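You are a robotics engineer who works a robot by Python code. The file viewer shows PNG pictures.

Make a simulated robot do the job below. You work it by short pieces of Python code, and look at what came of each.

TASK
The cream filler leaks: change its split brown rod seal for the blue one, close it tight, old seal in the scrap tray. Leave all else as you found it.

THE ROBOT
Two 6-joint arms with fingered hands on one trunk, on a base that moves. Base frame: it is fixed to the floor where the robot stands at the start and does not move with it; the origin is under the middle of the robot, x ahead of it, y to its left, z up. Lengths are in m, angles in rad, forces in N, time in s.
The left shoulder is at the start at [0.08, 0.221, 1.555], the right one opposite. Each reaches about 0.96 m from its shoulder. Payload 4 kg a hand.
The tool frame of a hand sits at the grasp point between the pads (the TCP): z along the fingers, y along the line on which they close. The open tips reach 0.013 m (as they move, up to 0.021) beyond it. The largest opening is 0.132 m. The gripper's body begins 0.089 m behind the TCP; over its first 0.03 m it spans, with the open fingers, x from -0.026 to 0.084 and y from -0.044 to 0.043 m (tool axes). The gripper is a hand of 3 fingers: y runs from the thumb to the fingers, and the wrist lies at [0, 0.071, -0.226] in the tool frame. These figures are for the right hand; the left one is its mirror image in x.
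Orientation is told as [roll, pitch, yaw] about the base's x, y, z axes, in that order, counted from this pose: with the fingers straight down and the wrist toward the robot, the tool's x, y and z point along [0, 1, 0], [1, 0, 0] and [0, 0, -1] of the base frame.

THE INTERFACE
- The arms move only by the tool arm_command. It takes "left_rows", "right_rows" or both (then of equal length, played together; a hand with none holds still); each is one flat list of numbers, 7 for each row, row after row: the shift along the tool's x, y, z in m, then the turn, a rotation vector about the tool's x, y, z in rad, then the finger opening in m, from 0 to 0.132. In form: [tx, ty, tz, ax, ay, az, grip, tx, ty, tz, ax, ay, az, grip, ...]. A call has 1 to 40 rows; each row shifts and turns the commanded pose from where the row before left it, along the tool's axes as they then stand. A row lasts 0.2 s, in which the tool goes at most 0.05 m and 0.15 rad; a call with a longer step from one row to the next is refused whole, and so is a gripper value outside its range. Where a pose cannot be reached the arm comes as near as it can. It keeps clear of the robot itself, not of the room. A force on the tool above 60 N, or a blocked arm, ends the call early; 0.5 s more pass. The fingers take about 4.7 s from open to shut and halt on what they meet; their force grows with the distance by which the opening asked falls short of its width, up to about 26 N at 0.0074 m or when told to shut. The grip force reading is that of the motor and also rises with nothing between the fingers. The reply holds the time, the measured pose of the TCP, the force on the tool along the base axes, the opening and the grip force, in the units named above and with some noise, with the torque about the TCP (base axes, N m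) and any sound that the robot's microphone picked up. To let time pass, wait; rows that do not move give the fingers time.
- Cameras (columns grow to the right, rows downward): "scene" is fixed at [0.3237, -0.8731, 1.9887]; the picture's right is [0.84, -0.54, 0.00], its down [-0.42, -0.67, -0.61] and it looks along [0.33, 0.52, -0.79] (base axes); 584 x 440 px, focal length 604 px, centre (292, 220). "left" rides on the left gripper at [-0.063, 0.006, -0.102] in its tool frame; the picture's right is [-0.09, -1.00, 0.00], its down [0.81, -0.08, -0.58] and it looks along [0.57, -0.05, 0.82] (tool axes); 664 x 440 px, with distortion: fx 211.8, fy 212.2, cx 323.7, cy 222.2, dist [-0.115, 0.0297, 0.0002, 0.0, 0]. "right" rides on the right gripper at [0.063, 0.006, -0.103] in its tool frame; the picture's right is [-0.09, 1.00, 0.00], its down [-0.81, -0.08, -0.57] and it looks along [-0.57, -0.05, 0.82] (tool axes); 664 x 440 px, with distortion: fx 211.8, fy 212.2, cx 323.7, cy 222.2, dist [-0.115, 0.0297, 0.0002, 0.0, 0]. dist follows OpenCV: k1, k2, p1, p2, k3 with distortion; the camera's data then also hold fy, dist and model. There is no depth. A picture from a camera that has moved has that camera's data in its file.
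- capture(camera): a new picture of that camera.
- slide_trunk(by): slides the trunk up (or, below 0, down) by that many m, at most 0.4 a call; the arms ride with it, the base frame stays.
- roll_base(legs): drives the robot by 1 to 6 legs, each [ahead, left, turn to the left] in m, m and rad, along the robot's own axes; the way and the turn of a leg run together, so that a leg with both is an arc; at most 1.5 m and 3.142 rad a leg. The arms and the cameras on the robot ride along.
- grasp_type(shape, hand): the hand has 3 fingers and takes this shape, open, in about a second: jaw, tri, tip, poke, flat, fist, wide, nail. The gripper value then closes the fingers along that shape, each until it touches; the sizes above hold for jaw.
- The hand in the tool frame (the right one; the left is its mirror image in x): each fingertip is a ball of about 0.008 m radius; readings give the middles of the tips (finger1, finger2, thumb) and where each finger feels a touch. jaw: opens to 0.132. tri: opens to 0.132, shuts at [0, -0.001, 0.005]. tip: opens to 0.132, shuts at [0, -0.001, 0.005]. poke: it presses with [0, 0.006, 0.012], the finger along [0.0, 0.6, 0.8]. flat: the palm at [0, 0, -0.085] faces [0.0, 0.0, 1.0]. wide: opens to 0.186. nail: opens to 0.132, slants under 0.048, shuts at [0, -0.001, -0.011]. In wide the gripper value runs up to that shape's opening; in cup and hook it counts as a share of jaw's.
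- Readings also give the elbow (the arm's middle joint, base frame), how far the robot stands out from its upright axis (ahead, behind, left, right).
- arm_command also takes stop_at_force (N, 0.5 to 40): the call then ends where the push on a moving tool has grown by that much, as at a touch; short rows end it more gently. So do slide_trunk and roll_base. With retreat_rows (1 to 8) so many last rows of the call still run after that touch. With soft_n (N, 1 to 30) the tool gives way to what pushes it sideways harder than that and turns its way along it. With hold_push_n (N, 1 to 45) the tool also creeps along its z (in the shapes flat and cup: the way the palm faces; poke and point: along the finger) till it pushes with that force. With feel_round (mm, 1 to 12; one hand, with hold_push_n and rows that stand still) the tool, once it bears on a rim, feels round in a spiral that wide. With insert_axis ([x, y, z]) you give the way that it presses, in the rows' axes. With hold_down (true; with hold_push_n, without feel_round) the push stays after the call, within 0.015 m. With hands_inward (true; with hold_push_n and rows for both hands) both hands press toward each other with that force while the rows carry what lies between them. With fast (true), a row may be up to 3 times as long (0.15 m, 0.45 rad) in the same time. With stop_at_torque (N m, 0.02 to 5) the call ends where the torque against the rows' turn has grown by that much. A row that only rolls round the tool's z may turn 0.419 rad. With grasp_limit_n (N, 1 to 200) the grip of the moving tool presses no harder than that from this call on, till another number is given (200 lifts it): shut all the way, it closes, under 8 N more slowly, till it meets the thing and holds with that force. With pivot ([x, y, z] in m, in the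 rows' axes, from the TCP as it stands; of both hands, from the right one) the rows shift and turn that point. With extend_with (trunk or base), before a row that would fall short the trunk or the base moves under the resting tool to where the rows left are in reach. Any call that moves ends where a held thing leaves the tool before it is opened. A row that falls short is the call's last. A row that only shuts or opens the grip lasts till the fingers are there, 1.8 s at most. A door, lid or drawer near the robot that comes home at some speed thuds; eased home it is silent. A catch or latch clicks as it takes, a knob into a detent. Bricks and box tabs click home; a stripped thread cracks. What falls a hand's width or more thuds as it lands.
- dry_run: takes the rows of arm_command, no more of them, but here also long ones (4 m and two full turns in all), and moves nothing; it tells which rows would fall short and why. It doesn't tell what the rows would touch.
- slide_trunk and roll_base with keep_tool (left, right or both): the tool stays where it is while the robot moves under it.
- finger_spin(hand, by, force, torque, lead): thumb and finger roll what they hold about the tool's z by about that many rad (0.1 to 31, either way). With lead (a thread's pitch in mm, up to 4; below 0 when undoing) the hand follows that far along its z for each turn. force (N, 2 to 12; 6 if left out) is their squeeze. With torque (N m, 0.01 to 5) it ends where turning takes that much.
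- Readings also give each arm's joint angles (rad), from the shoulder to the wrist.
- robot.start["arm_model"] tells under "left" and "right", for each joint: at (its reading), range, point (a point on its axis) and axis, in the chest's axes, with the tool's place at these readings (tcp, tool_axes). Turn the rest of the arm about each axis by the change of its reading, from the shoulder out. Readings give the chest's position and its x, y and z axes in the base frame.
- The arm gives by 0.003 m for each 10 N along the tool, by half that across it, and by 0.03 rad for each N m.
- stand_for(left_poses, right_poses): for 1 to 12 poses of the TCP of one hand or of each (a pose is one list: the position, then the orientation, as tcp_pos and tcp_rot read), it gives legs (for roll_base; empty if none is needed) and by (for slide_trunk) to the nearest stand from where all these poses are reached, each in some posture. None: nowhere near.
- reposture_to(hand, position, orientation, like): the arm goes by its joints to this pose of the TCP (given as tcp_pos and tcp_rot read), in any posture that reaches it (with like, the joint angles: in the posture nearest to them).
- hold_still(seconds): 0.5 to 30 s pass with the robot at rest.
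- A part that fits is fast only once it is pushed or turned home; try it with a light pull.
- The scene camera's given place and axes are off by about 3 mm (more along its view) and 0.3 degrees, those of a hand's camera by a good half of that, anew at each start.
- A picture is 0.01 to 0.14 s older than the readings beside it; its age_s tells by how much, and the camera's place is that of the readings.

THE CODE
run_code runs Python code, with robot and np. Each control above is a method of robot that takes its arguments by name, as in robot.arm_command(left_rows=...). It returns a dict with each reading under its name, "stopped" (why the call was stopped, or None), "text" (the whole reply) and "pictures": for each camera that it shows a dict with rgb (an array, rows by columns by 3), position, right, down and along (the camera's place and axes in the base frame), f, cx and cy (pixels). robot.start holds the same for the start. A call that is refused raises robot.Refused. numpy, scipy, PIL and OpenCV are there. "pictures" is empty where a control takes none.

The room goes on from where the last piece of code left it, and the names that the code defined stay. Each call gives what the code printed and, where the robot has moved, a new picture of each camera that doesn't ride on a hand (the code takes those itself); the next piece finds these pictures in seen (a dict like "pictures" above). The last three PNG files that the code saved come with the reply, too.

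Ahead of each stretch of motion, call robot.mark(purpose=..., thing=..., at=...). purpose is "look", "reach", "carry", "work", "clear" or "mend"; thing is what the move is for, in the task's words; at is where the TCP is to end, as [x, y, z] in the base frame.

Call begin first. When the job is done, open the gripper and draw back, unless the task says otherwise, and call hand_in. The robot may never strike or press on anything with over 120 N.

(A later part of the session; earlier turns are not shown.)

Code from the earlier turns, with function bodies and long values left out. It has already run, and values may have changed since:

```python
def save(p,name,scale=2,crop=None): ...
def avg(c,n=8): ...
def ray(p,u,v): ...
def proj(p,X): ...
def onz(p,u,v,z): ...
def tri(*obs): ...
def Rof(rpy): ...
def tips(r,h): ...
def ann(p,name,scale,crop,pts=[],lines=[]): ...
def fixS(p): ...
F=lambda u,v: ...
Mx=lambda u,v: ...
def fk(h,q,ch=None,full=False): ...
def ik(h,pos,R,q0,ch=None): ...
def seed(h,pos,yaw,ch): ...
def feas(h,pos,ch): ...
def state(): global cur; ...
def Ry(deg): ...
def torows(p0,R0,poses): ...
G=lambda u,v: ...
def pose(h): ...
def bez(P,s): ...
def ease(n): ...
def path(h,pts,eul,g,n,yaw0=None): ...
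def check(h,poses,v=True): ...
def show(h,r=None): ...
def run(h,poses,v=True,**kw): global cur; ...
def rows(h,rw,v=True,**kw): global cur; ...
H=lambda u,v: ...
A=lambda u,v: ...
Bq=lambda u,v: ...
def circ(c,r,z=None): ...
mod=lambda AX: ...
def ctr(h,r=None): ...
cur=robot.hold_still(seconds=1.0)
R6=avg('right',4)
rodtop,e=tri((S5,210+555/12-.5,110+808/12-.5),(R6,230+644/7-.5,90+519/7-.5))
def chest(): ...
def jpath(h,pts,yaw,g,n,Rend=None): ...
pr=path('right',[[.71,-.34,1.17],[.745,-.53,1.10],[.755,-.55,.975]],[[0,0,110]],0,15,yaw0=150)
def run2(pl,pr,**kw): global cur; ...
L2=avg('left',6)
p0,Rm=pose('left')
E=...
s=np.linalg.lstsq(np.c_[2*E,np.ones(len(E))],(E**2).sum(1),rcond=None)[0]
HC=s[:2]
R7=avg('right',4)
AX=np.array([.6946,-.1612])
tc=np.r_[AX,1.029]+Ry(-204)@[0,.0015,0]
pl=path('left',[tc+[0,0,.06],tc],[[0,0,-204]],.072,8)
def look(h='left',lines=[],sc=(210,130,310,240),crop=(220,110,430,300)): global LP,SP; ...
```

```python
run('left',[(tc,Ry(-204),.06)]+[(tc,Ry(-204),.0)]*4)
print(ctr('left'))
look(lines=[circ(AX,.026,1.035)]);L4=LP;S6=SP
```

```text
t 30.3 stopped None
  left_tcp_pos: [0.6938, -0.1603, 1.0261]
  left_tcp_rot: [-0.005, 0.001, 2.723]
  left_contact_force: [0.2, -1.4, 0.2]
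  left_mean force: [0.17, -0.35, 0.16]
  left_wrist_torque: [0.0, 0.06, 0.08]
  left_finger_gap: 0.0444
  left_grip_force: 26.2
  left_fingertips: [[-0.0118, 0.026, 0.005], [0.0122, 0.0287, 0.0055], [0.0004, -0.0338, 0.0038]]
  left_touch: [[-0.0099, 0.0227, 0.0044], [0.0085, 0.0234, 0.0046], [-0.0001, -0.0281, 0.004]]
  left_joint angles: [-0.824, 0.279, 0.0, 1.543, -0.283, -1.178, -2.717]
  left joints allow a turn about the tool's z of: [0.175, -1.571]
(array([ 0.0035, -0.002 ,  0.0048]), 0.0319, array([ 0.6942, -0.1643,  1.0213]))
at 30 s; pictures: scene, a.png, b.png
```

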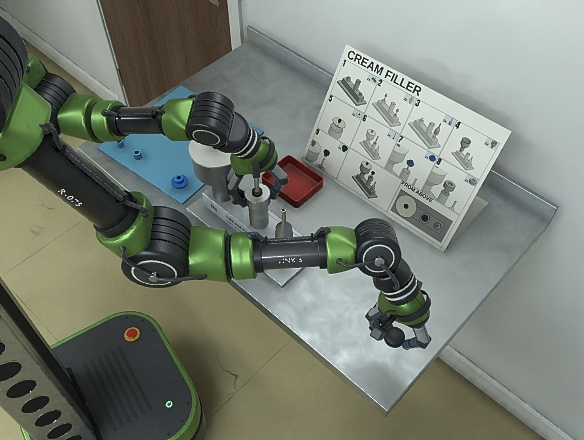

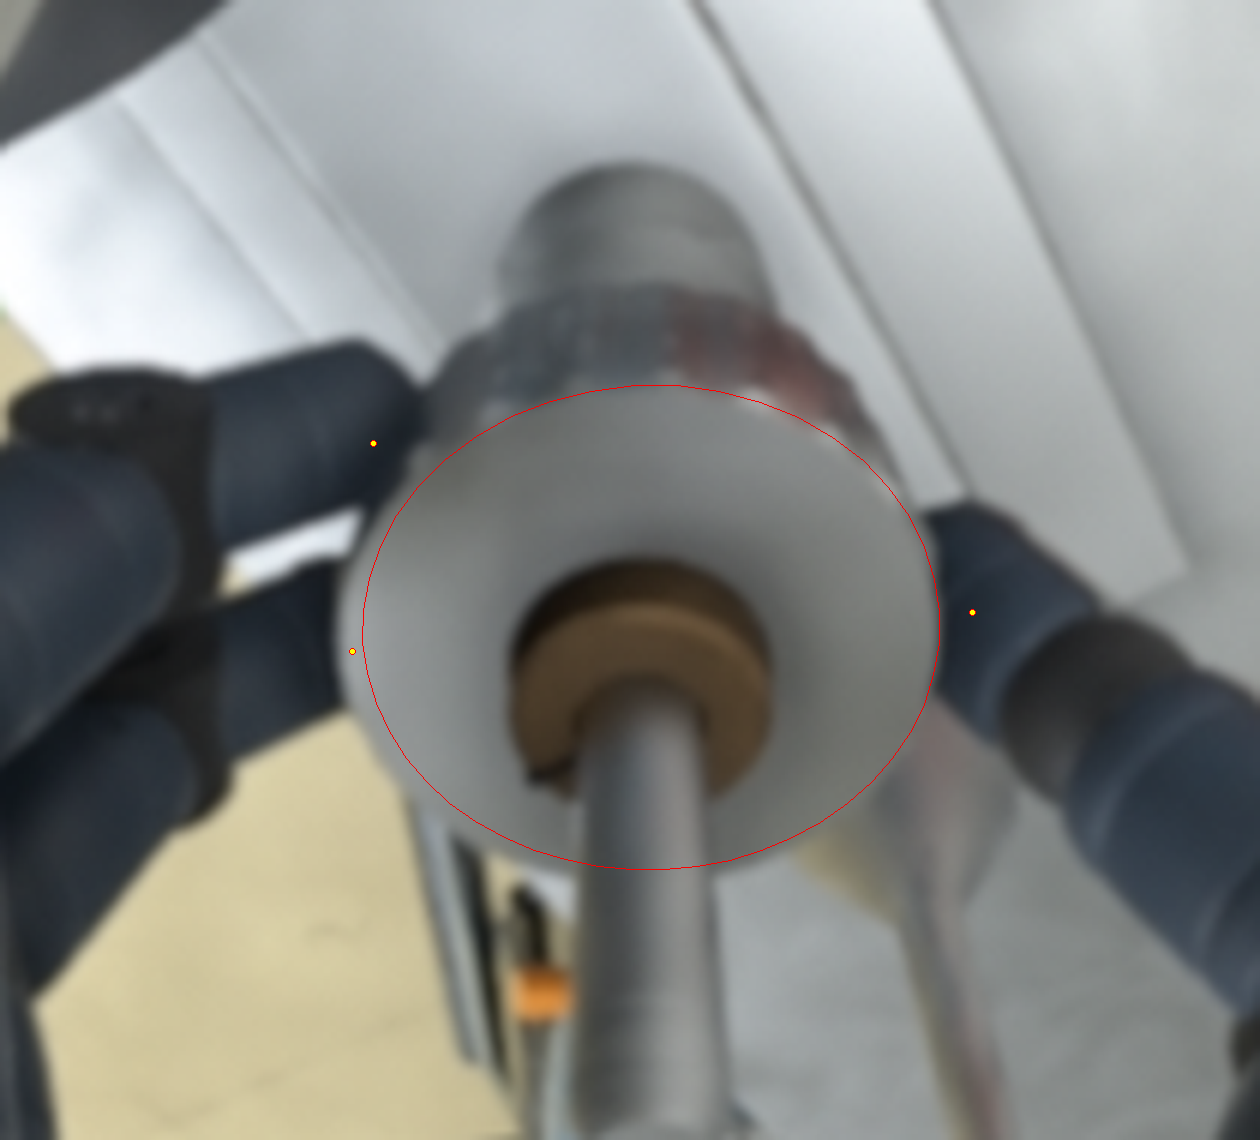

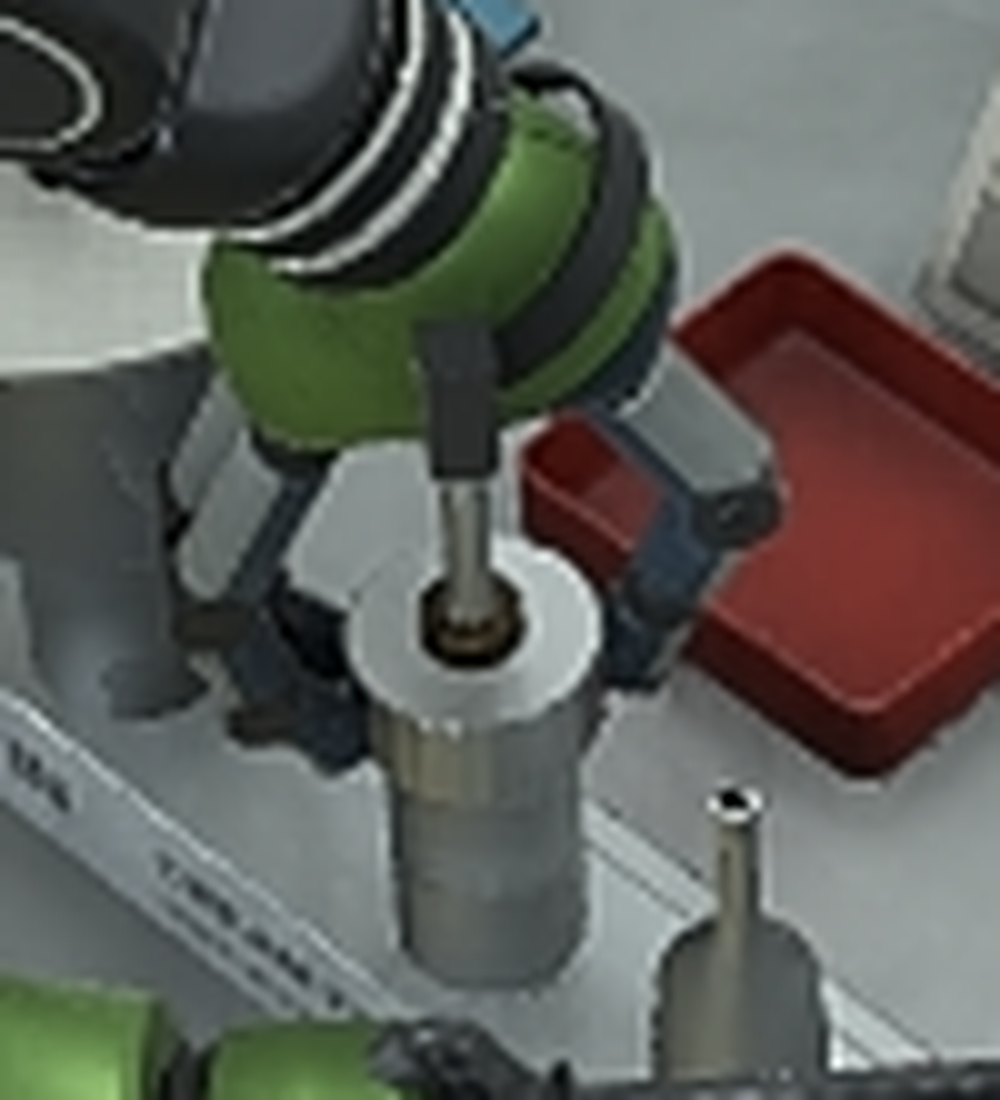

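```python
cap_home=cur
robot.mark(purpose='work',thing='screw cap over the rod seal',at=list(cur['left_tcp_pos']))
PV=[.001,-.0018,0]
rows('left',[[0,0,-.00003,0,0,-a,0] for a in [.04,.06,.08,.1,.1,.12]],pivot=PV,stop_at_torque=1.2)
look(lines=[circ(AX,.026,1.035)])
```

```text
t 32.2 stopped None
  left_tcp_pos: [0.6929, -0.1606, 1.027]
  left_tcp_rot: [-0.003, 0.004, -3.064]
  left_contact_force: [-2.4, 1.3, -0.3]
  left_wrist_torque: [0.02, 0.18, -0.06]
  left_finger_gap: 0.044
  left_grip_force: 26.1
  left_fingertips: [[-0.0118, 0.026, 0.005], [0.0122, 0.0287, 0.0055], [0.0005, -0.0334, 0.0033]]
  left_touch: [[-0.0105, 0.0228, 0.0041], [0.0093, 0.024, 0.005], [-0.0005, -0.0265, 0.0025]]
  left_joint angles: [-0.881, 0.339, 0.0, 1.457, -0.571, -1.377, -2.196]
  left joints allow a turn about the tool's z of: [0.698, -1.222]
at 32 s; pictures: scene, a.png, b.png
```

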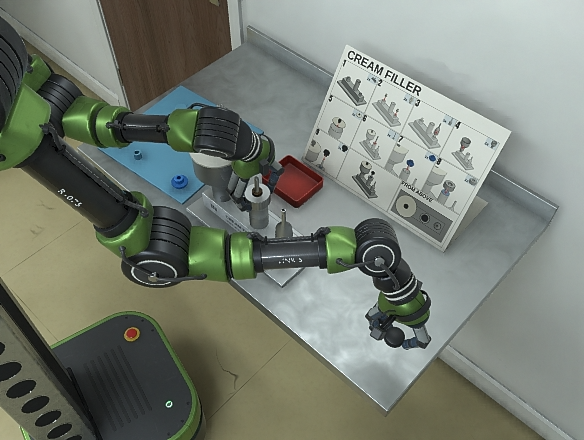

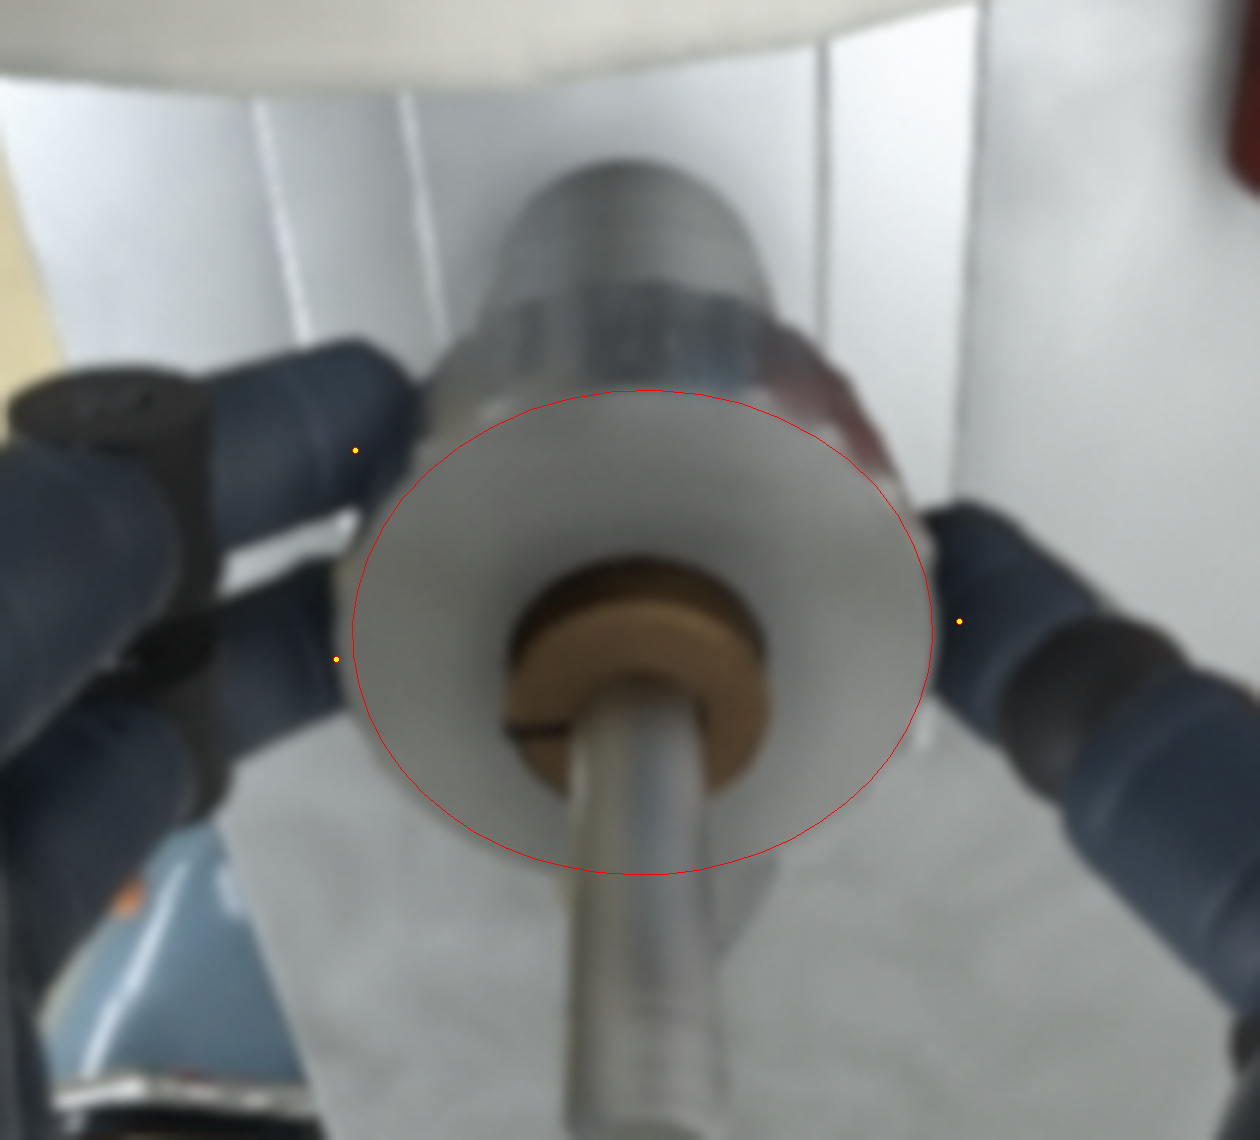

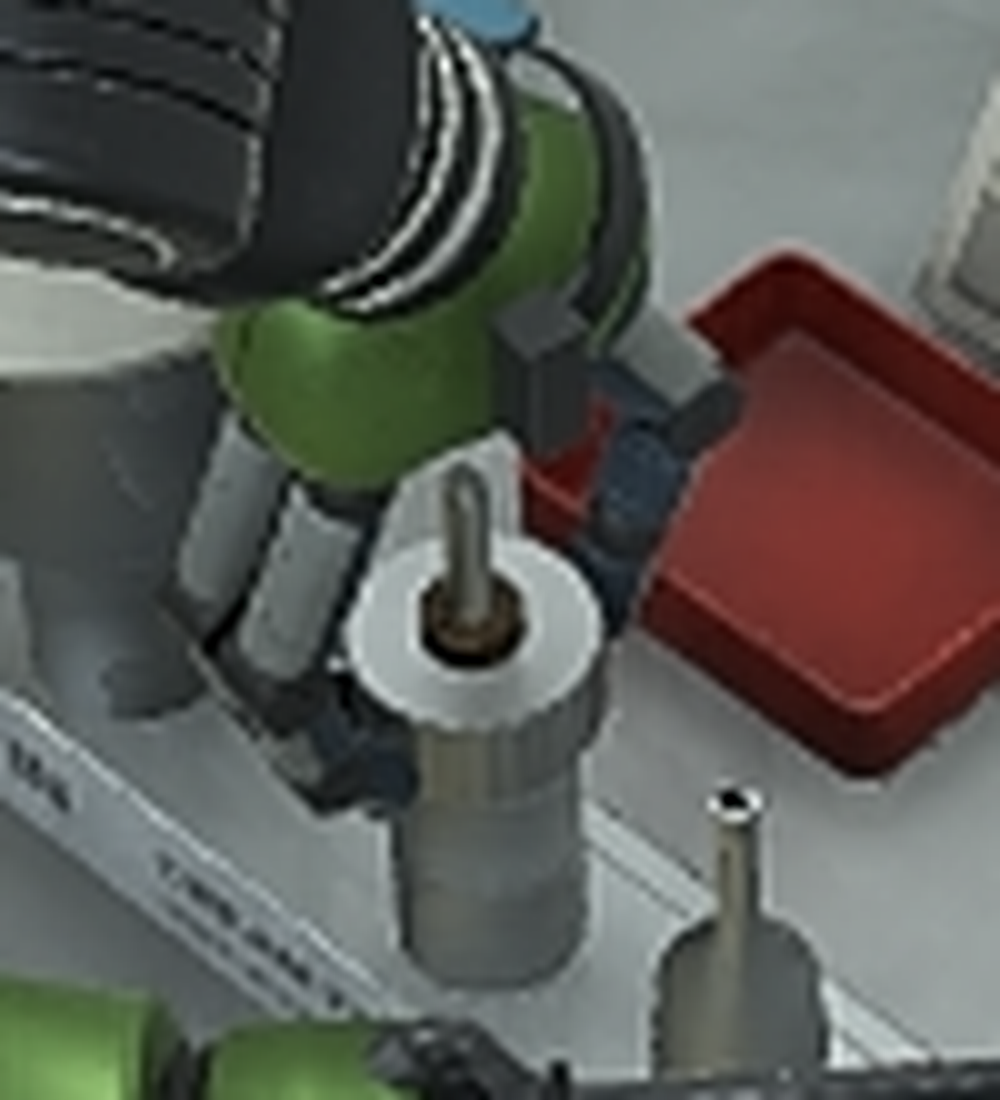

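```python
rows('left',[[0,0,-.00022,0,0,-.13,0]]*8+[[0]*7]*2,pivot=PV,stop_at_torque=.8)
print(ctr('left'))
look(lines=[circ(AX,.026,1.035)])
```

```text
t 34.3 stopped None
  left_tcp_pos: [0.6933, -0.1633, 1.0275]
  left_tcp_rot: [0.002, 0.001, -2.026]
  left_contact_force: [-2.1, -0.1, -3.2]
  left_mean force: [-2.86, 0.64, -2.9]
  left_wrist_torque: [-0.11, 0.1, -0.04]
  left_finger_gap: 0.044
  left_grip_force: 25.7
  left_fingertips: [[-0.0118, 0.026, 0.005], [0.0122, 0.0287, 0.0055], [0.0005, -0.0334, 0.0033]]
  left_touch: [[-0.0095, 0.0221, 0.0047], [0.0092, 0.0245, 0.0058], [0.0006, -0.0265, 0.0025]]
  left_joint angles: [-0.894, 0.55, 0.0, 1.129, -0.672, -1.929, -1.295]
  left joints allow a turn about the tool's z of: [1.745, -0.175]
(array([ 0.0035, -0.0018,  0.0046]), 0.0317, array([ 0.6972, -0.1632,  1.0229]))
at 34 s; pictures: scene, a.png, b.png
```

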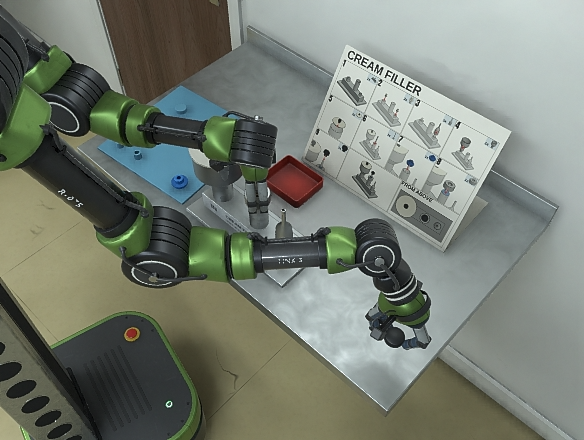

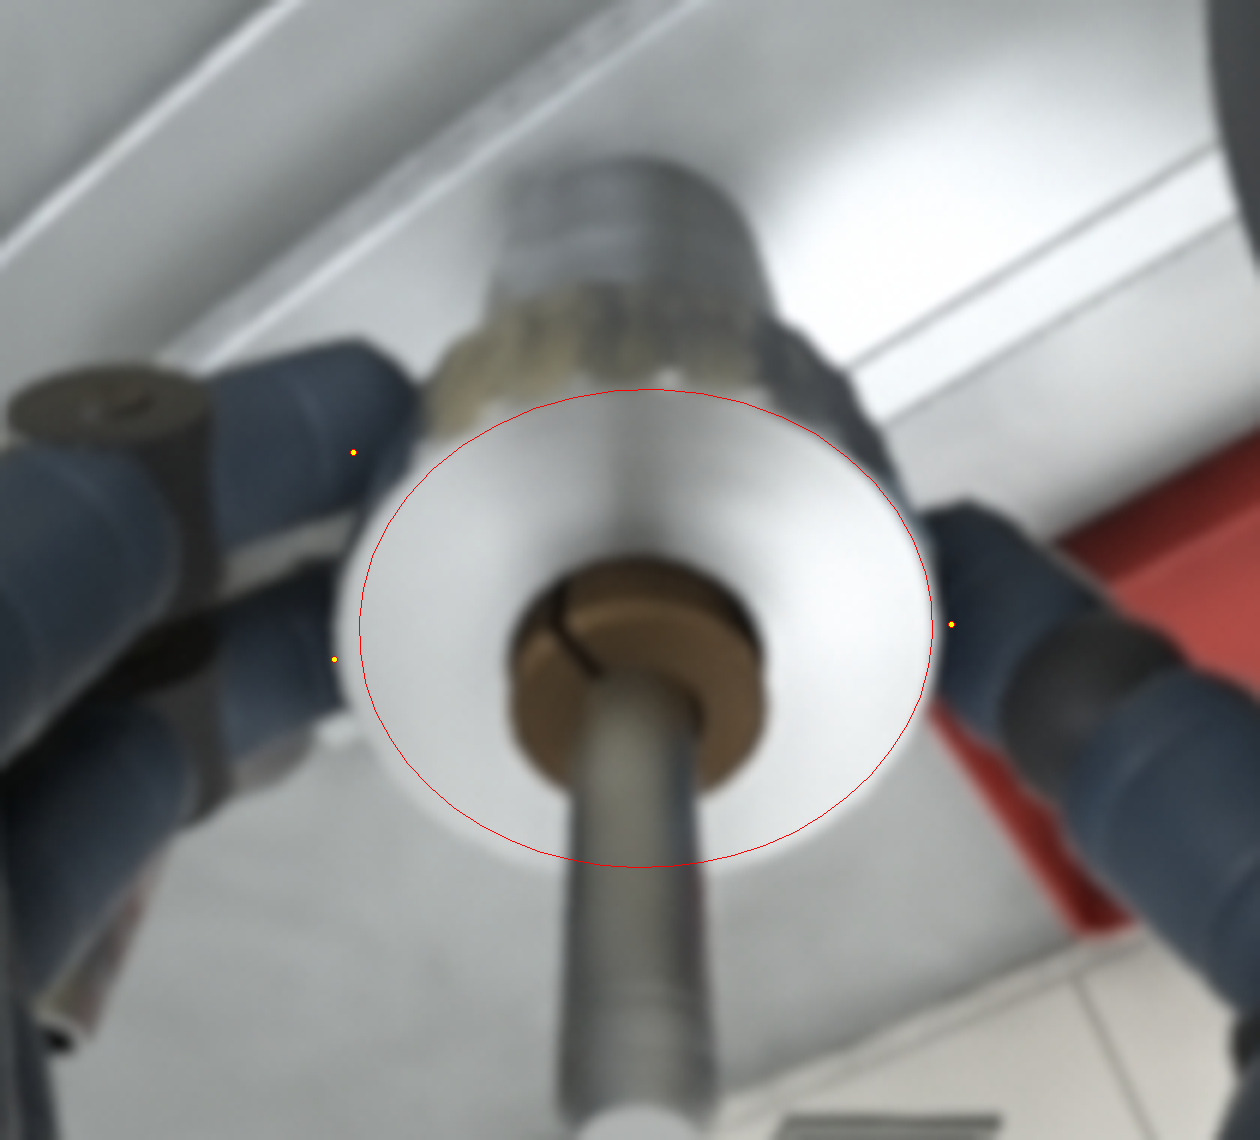

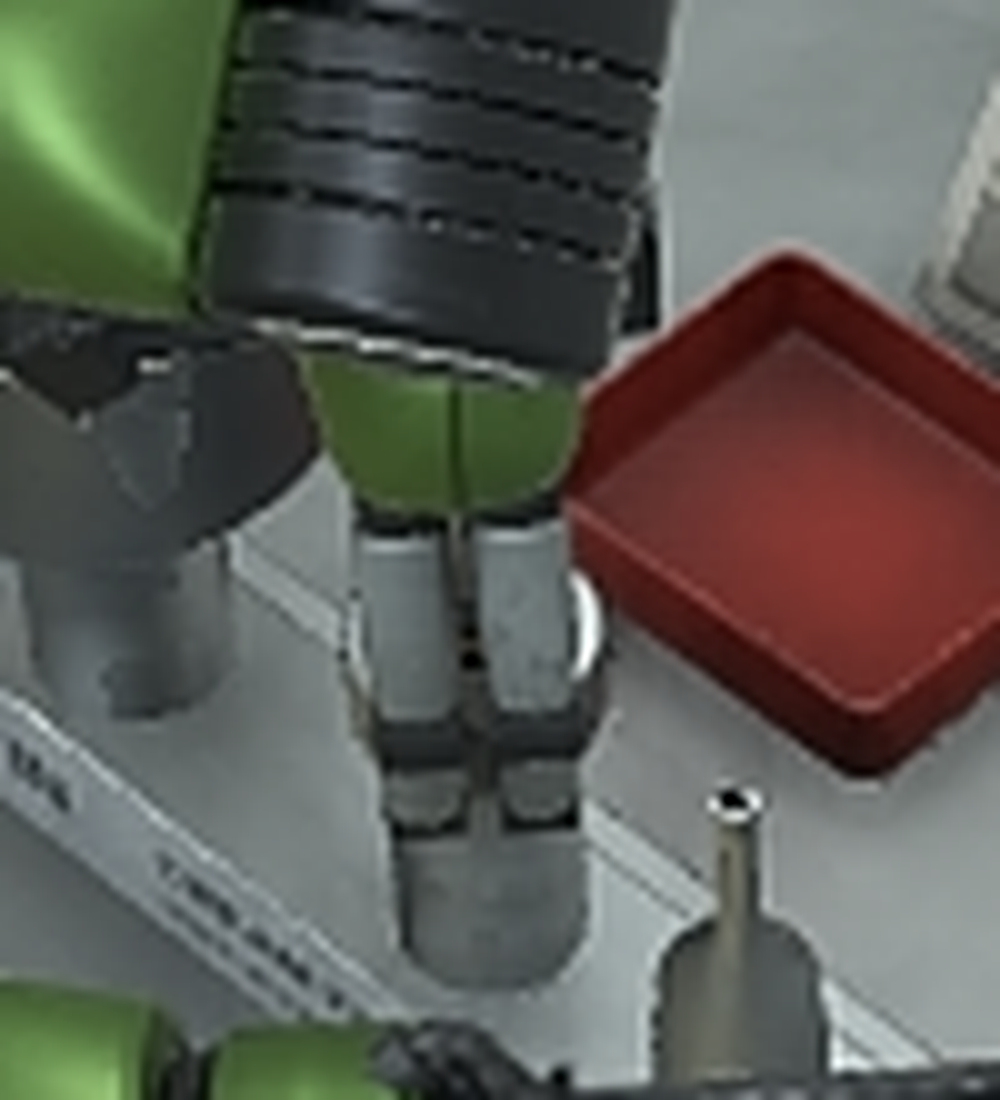

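```python
def regrip(ang,shift_base=(0,0,0),op=.064):
    """open, turn by ang about tool z, close"""
    sh=pose('left')[1].T@np.array(shift_base)
    w=np.diff(np.r_[0,ease(7)])
    rw=[[0,0,0,0,0,0,op],[*sh,0,0,0,op]]+[[0,0,0,0,0,ang*k,op] for k in w]+[[0,0,0,0,0,0,0]]*2
    rows('left',rw,pivot=PV)
def stroke(ang,rise,**kw):
    w=np.r_[.5,np.ones(10),.6];w/=w.sum()
    rows('left',[[0,0,-rise*k,0,0,ang*k,0] for k in w]+[[0]*7]*3,pivot=PV,**kw)
regrip(1.54,(-.0005,0,-.001))
print(ctr('left'))
if cur['stopped'] is None:
    stroke(-1.54,.002,stop_at_torque=.8)
print(ctr('left'))
look(lines=[circ(AX,.026,1.035)])
```

```text
t 39.5 stopped None
  left_tcp_pos: [0.6937, -0.1612, 1.0276]
  left_tcp_rot: [-0.005, 0.0, 2.728]
  left_contact_force: [1.6, -0.8, 0.2]
  left_mean force: [1.19, -0.65, 0.04]
  left_wrist_torque: [0.0, 0.05, 0.04]
  left_finger_gap: 0.045
  left_grip_force: 26.1
  left_fingertips: [[-0.0118, 0.026, 0.005], [0.0123, 0.029, 0.0053], [0.0005, -0.0334, 0.0033]]
  left_touch: [[-0.0108, 0.0225, 0.0051], [0.0092, 0.024, 0.0048], [0.0003, -0.0271, 0.0031]]
  left_joint angles: [-0.824, 0.279, 0.0, 1.545, -0.284, -1.18, -2.714]
  left joints allow a turn about the tool's z of: [0.175, -1.571]
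(array([ 0.0039, -0.0017,  0.0045]), 0.0319, array([ 0.6937, -0.1654,  1.023 ]))
t 42.6 stopped None
  left_tcp_pos: [0.6921, -0.1637, 1.0296]
  left_tcp_rot: [0.0, 0.005, -2.019]
  left_contact_force: [-2.8, 0.9, -4.2]
  left_mean force: [-1.72, 1.53, -3.99]
  left_wrist_torque: [-0.16, 0.06, -0.02]
  left_finger_gap: 0.0447
  left_grip_force: 25.6
  left_fingertips: [[-0.0118, 0.026, 0.005], [0.0116, 0.0281, 0.0052], [0.0005, -0.0334, 0.0033]]
  left_touch: [[-0.01, 0.0217, 0.0053], [0.0082, 0.0234, 0.0049], [0.0006, -0.0269, 0.003]]
  left_joint angles: [-0.895, 0.553, 0.0, 1.124, -0.677, -1.936, -1.29]
  left joints allow a turn about the tool's z of: [1.745, -0.175]
(array([ 0.0025, -0.002 ,  0.0045]), 0.0315, array([ 0.6952, -0.163 ,  1.0251]))
at 43 s; pictures: scene, a.png, b.png
```

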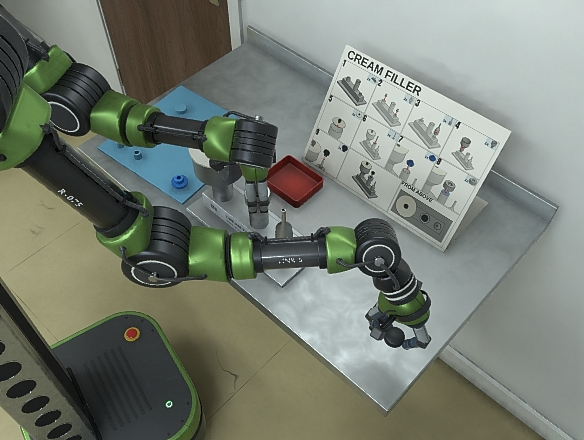

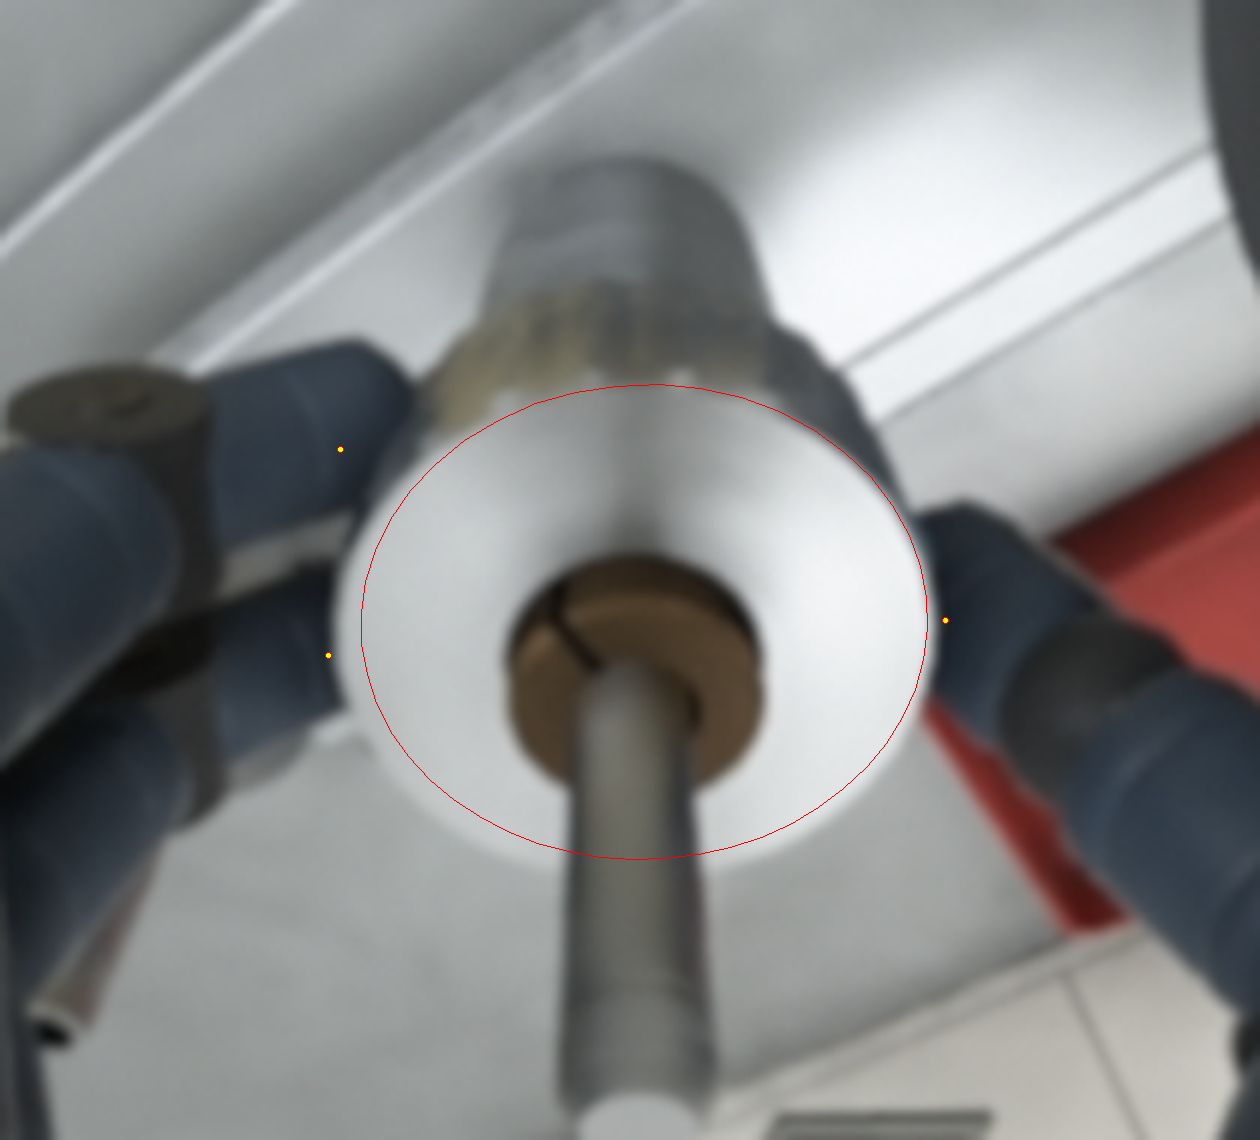

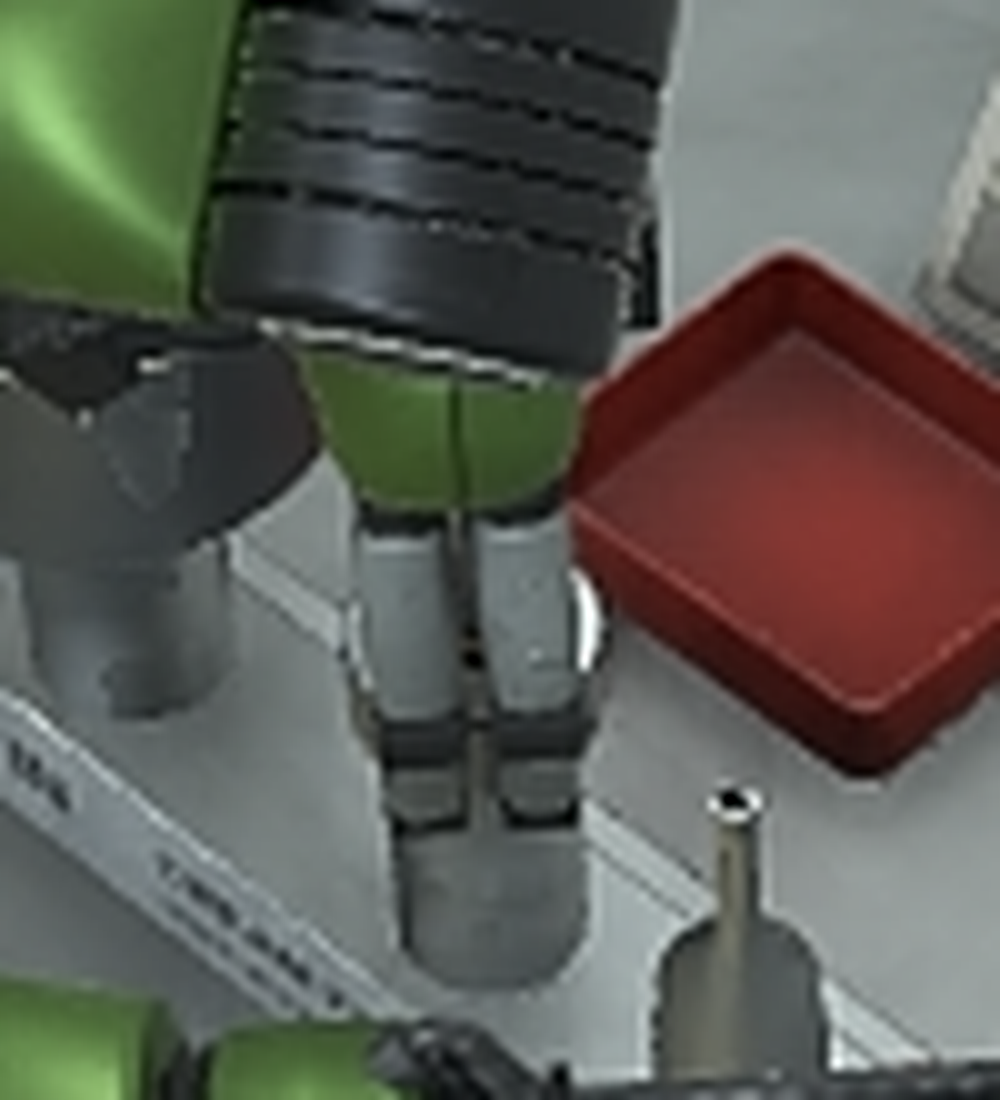

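```python
nst=2
for i in range(3):
    regrip(1.54,(0,0,-.0015))
    if cur['stopped']: break
    stroke(-1.54,.0021,stop_at_torque=.8);nst+=1
    if cur['stopped'] or cur['left_mean force'][2]>-2.0: break
print(nst,ctr('left'))
look(lines=[circ(AX,.026,1.037)])
```

```text
t 47.8 stopped None
  left_tcp_pos: [0.6946, -0.1603, 1.0271]
  left_tcp_rot: [-0.003, -0.001, 2.726]
  left_contact_force: [0.6, -0.2, -0.1]
  left_mean force: [-0.21, 0.2, 0.17]
  left_wrist_torque: [0.0, 0.03, 0.03]
  left_finger_gap: 0.045
  left_grip_force: 25.6
  left_fingertips: [[-0.0121, 0.0265, 0.0051], [0.0116, 0.0281, 0.0052], [0.0001, -0.0344, 0.0032]]
  left_touch: [[-0.0096, 0.0212, 0.0047], [0.0102, 0.0231, 0.0046], [0.0005, -0.0283, 0.003]]
  left_joint angles: [-0.824, 0.278, 0.0, 1.548, -0.283, -1.182, -2.716]
  left joints allow a turn about the tool's z of: [0.175, -1.571]
t 50.9 stopped None
  left_tcp_pos: [0.6923, -0.1637, 1.0277]
  left_tcp_rot: [0.001, 0.0, -2.023]
  left_contact_force: [-1.6, -0.8, -1.1]
  left_mean force: [-2.86, -1.08, -2.35]
  left_wrist_torque: [-0.03, 0.06, -0.05]
  left_finger_gap: 0.0453
  left_grip_force: 25.9
  left_fingertips: [[-0.0121, 0.0265, 0.0051], [0.0116, 0.0281, 0.0052], [0.0001, -0.0344, 0.0032]]
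  left_touch: [[-0.0104, 0.022, 0.0051], [0.0104, 0.0231, 0.0047], [0.0001, -0.028, 0.003]]
  left_joint angles: [-0.894, 0.548, 0.0, 1.136, -0.674, -1.932, -1.295]
  left joints allow a turn about the tool's z of: [1.745, -0.175]
t 55.7 stopped None
  left_tcp_pos: [0.6929, -0.1607, 1.0289]
  left_tcp_rot: [-0.004, 0.002, 2.725]
  left_contact_force: [1.2, -0.4, 0.0]
  left_mean force: [0.18, -0.5, 0.24]
  left_wrist_torque: [0.04, 0.09, 0.01]
  left_finger_gap: 0.0452
  left_grip_force: 25.8
  left_fingertips: [[-0.0121, 0.0265, 0.0051], [0.0117, 0.0267, 0.0051], [0.0001, -0.0344, 0.0032]]
  left_touch: [[-0.009, 0.0213, 0.0058], [0.0096, 0.0227, 0.0046], [-0.0004, -0.0282, 0.0033]]
  left_joint angles: [-0.826, 0.279, 0.0, 1.55, -0.283, -1.183, -2.717]
  left joints allow a turn about the tool's z of: [0.175, -1.571]
t 58.8 stopped None
  left_tcp_pos: [0.6928, -0.1646, 1.0284]
  left_tcp_rot: [0.004, 0.001, -2.027]
  left_contact_force: [-0.8, -2.7, -3.9]
  left_mean force: [-1.38, -2.09, -3.96]
  left_wrist_torque: [-0.08, 0.07, -0.04]
  left_finger_gap: 0.0449
  left_grip_force: 26.3
  left_fingertips: [[-0.0121, 0.0265, 0.0051], [0.0117, 0.0267, 0.0051], [0.0001, -0.0344, 0.0032]]
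  left_touch: [[-0.0092, 0.0231, 0.0053], [0.01, 0.0231, 0.0051], [-0.0004, -0.0274, 0.003]]
  left_joint angles: [-0.894, 0.548, 0.0, 1.14, -0.675, -1.934, -1.299]
  left joints allow a turn about the tool's z of: [1.745, -0.175]
t 64.5 stopped None
  left_tcp_pos: [0.6941, -0.1609, 1.0298]
  left_tcp_rot: [-0.003, 0.001, 2.724]
  left_contact_force: [0.8, -1.3, 0.4]
  left_mean force: [0.67, -0.19, -0.11]
  left_wrist_torque: [0.06, 0.1, -0.02]
  left_finger_gap: 0.0452
  left_grip_force: 26.1
  left_fingertips: [[-0.0121, 0.0265, 0.0051], [0.0117, 0.0267, 0.0051], [0.0001, -0.0344, 0.0032]]
  left_touch: [[-0.0091, 0.0215, 0.0049], [0.01, 0.0215, 0.0049], [0.0003, -0.028, 0.0037]]
  left_joint angles: [-0.826, 0.278, 0.0, 1.553, -0.281, -1.183, -2.717]
  left joints allow a turn about the tool's z of: [0.175, -1.571]
t 67.5 stopped None
  left_tcp_pos: [0.6931, -0.1644, 1.0296]
  left_tcp_rot: [-0.002, -0.002, -2.018]
  left_contact_force: [-2.2, -2.1, -3.2]
  left_mean force: [-2.36, -1.11, -2.97]
  left_wrist_torque: [-0.12, 0.09, -0.01]
  left_finger_gap: 0.0447
  left_grip_force: 26.0
  left_fingertips: [[-0.012, 0.0267, 0.0054], [0.0117, 0.0267, 0.0051], [0.0001, -0.0344, 0.0032]]
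  left_touch: [[-0.0094, 0.0214, 0.0048], [0.0102, 0.023, 0.0047], [-0.0009, -0.0282, 0.0027]]
  left_joint angles: [-0.892, 0.555, 0.0, 1.131, -0.67, -1.939, -1.293]
  left joints allow a turn about the tool's z of: [1.745, -0.175]
5 (array([-0.0002, -0.0027,  0.0046]), 0.0317, array([ 0.6941, -0.1619,  1.025 ]))
at 68 s; pictures: scene, a.png, b.png
```

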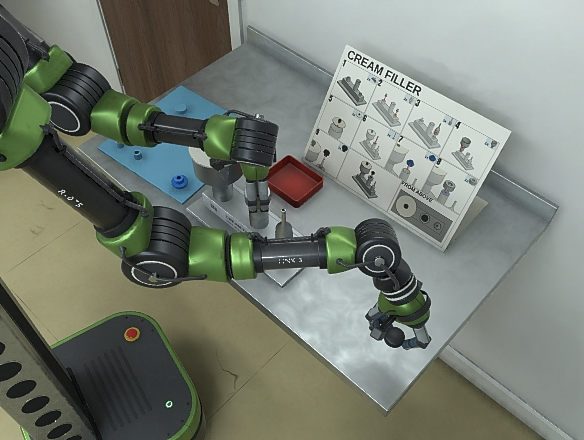

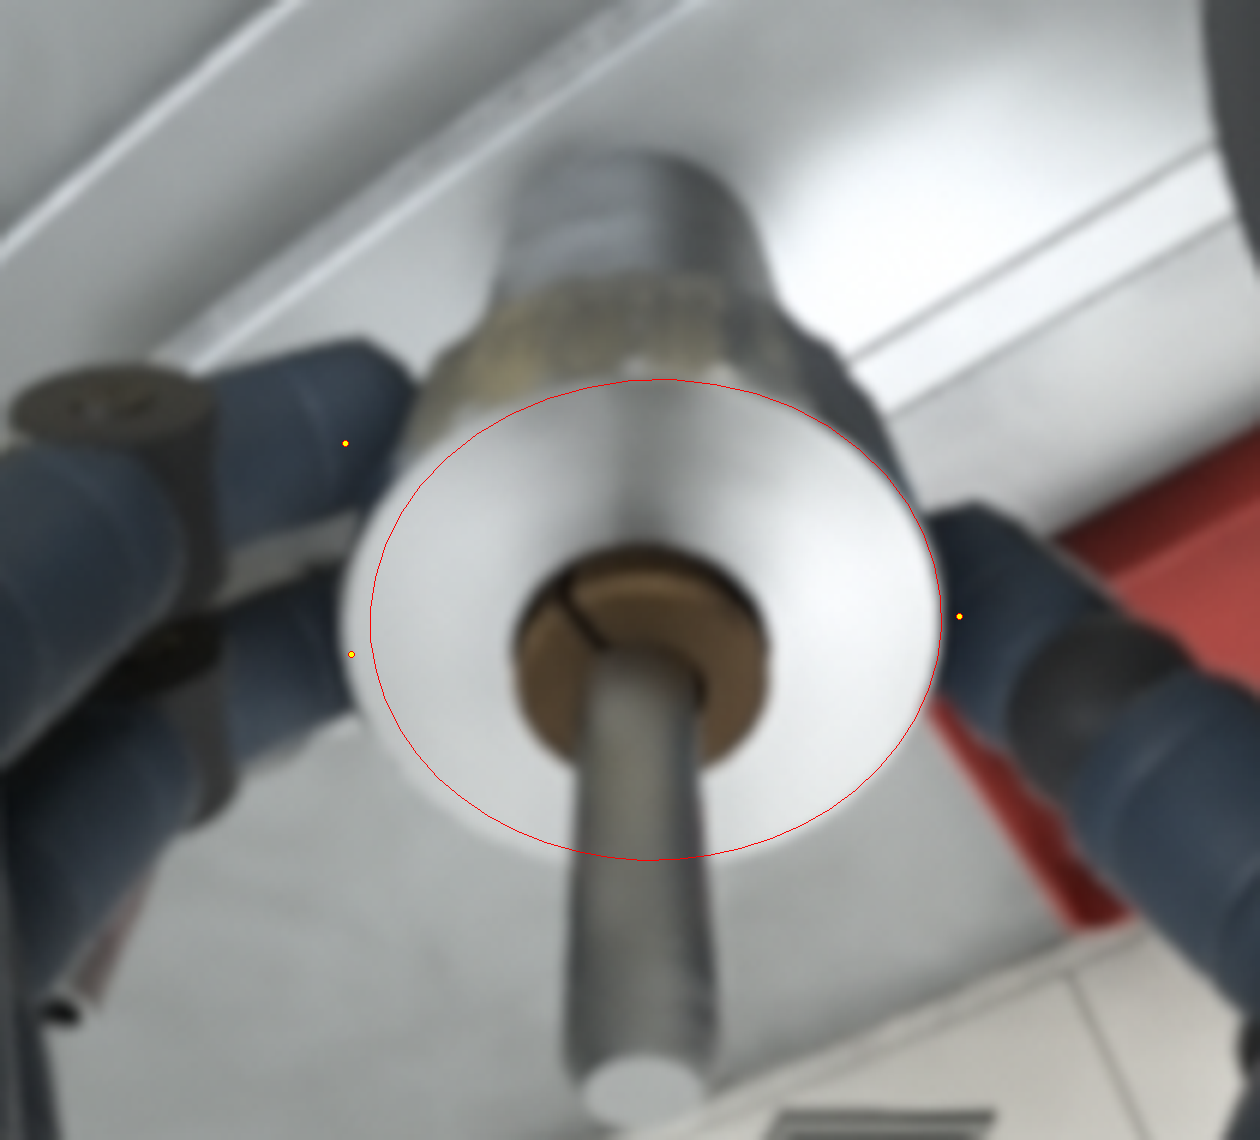

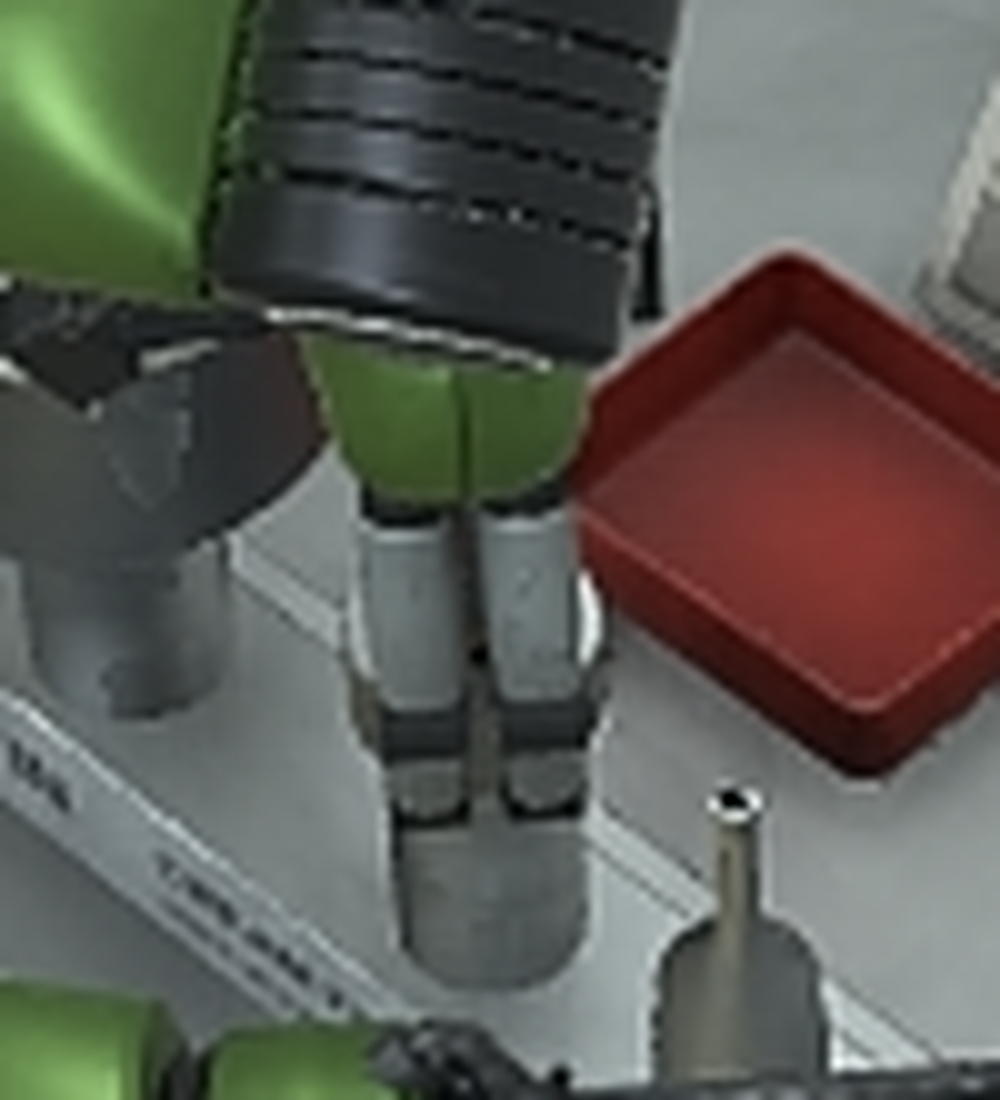

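```python
Lc5=LP
rows('left',[[0,0,-.001,0,0,0,0]]*6+[[0]*7]*2,stop_at_force=3)
look(lines=[circ(AX,.026,1.037)])
```

```text
t 68.8 stopped stopped in row 4 (left hand): the force on the tool changed by as much as was asked; the commanded pose now lies on the row's line, as far along as the tool got
  left_tcp_pos: [0.693, -0.1644, 1.0295]
  left_tcp_rot: [0.0, -0.002, -2.018]
  left_contact_force: [-0.3, -1.1, 0.0]
  left_wrist_torque: [-0.1, 0.07, -0.04]
  left_finger_gap: 0.0447
  left_grip_force: 25.9
  left_fingertips: [[-0.012, 0.0267, 0.0054], [0.0117, 0.0267, 0.0051], [0.0001, -0.0344, 0.0032]]
  left_touch: [[-0.0091, 0.0215, 0.0049], [0.0098, 0.0231, 0.0052], [-0.0003, -0.0279, 0.0028]]
  left_joint angles: [-0.894, 0.553, 0.0, 1.131, -0.67, -1.937, -1.292]
  left joints allow a turn about the tool's z of: [1.745, -0.175]
  stopped in row 4 (left hand): the force on the tool changed by as much as was asked; the commanded pose now lies on the row's line, as far along as the tool got
at 69 s; pictures: scene, a.png, b.png
```

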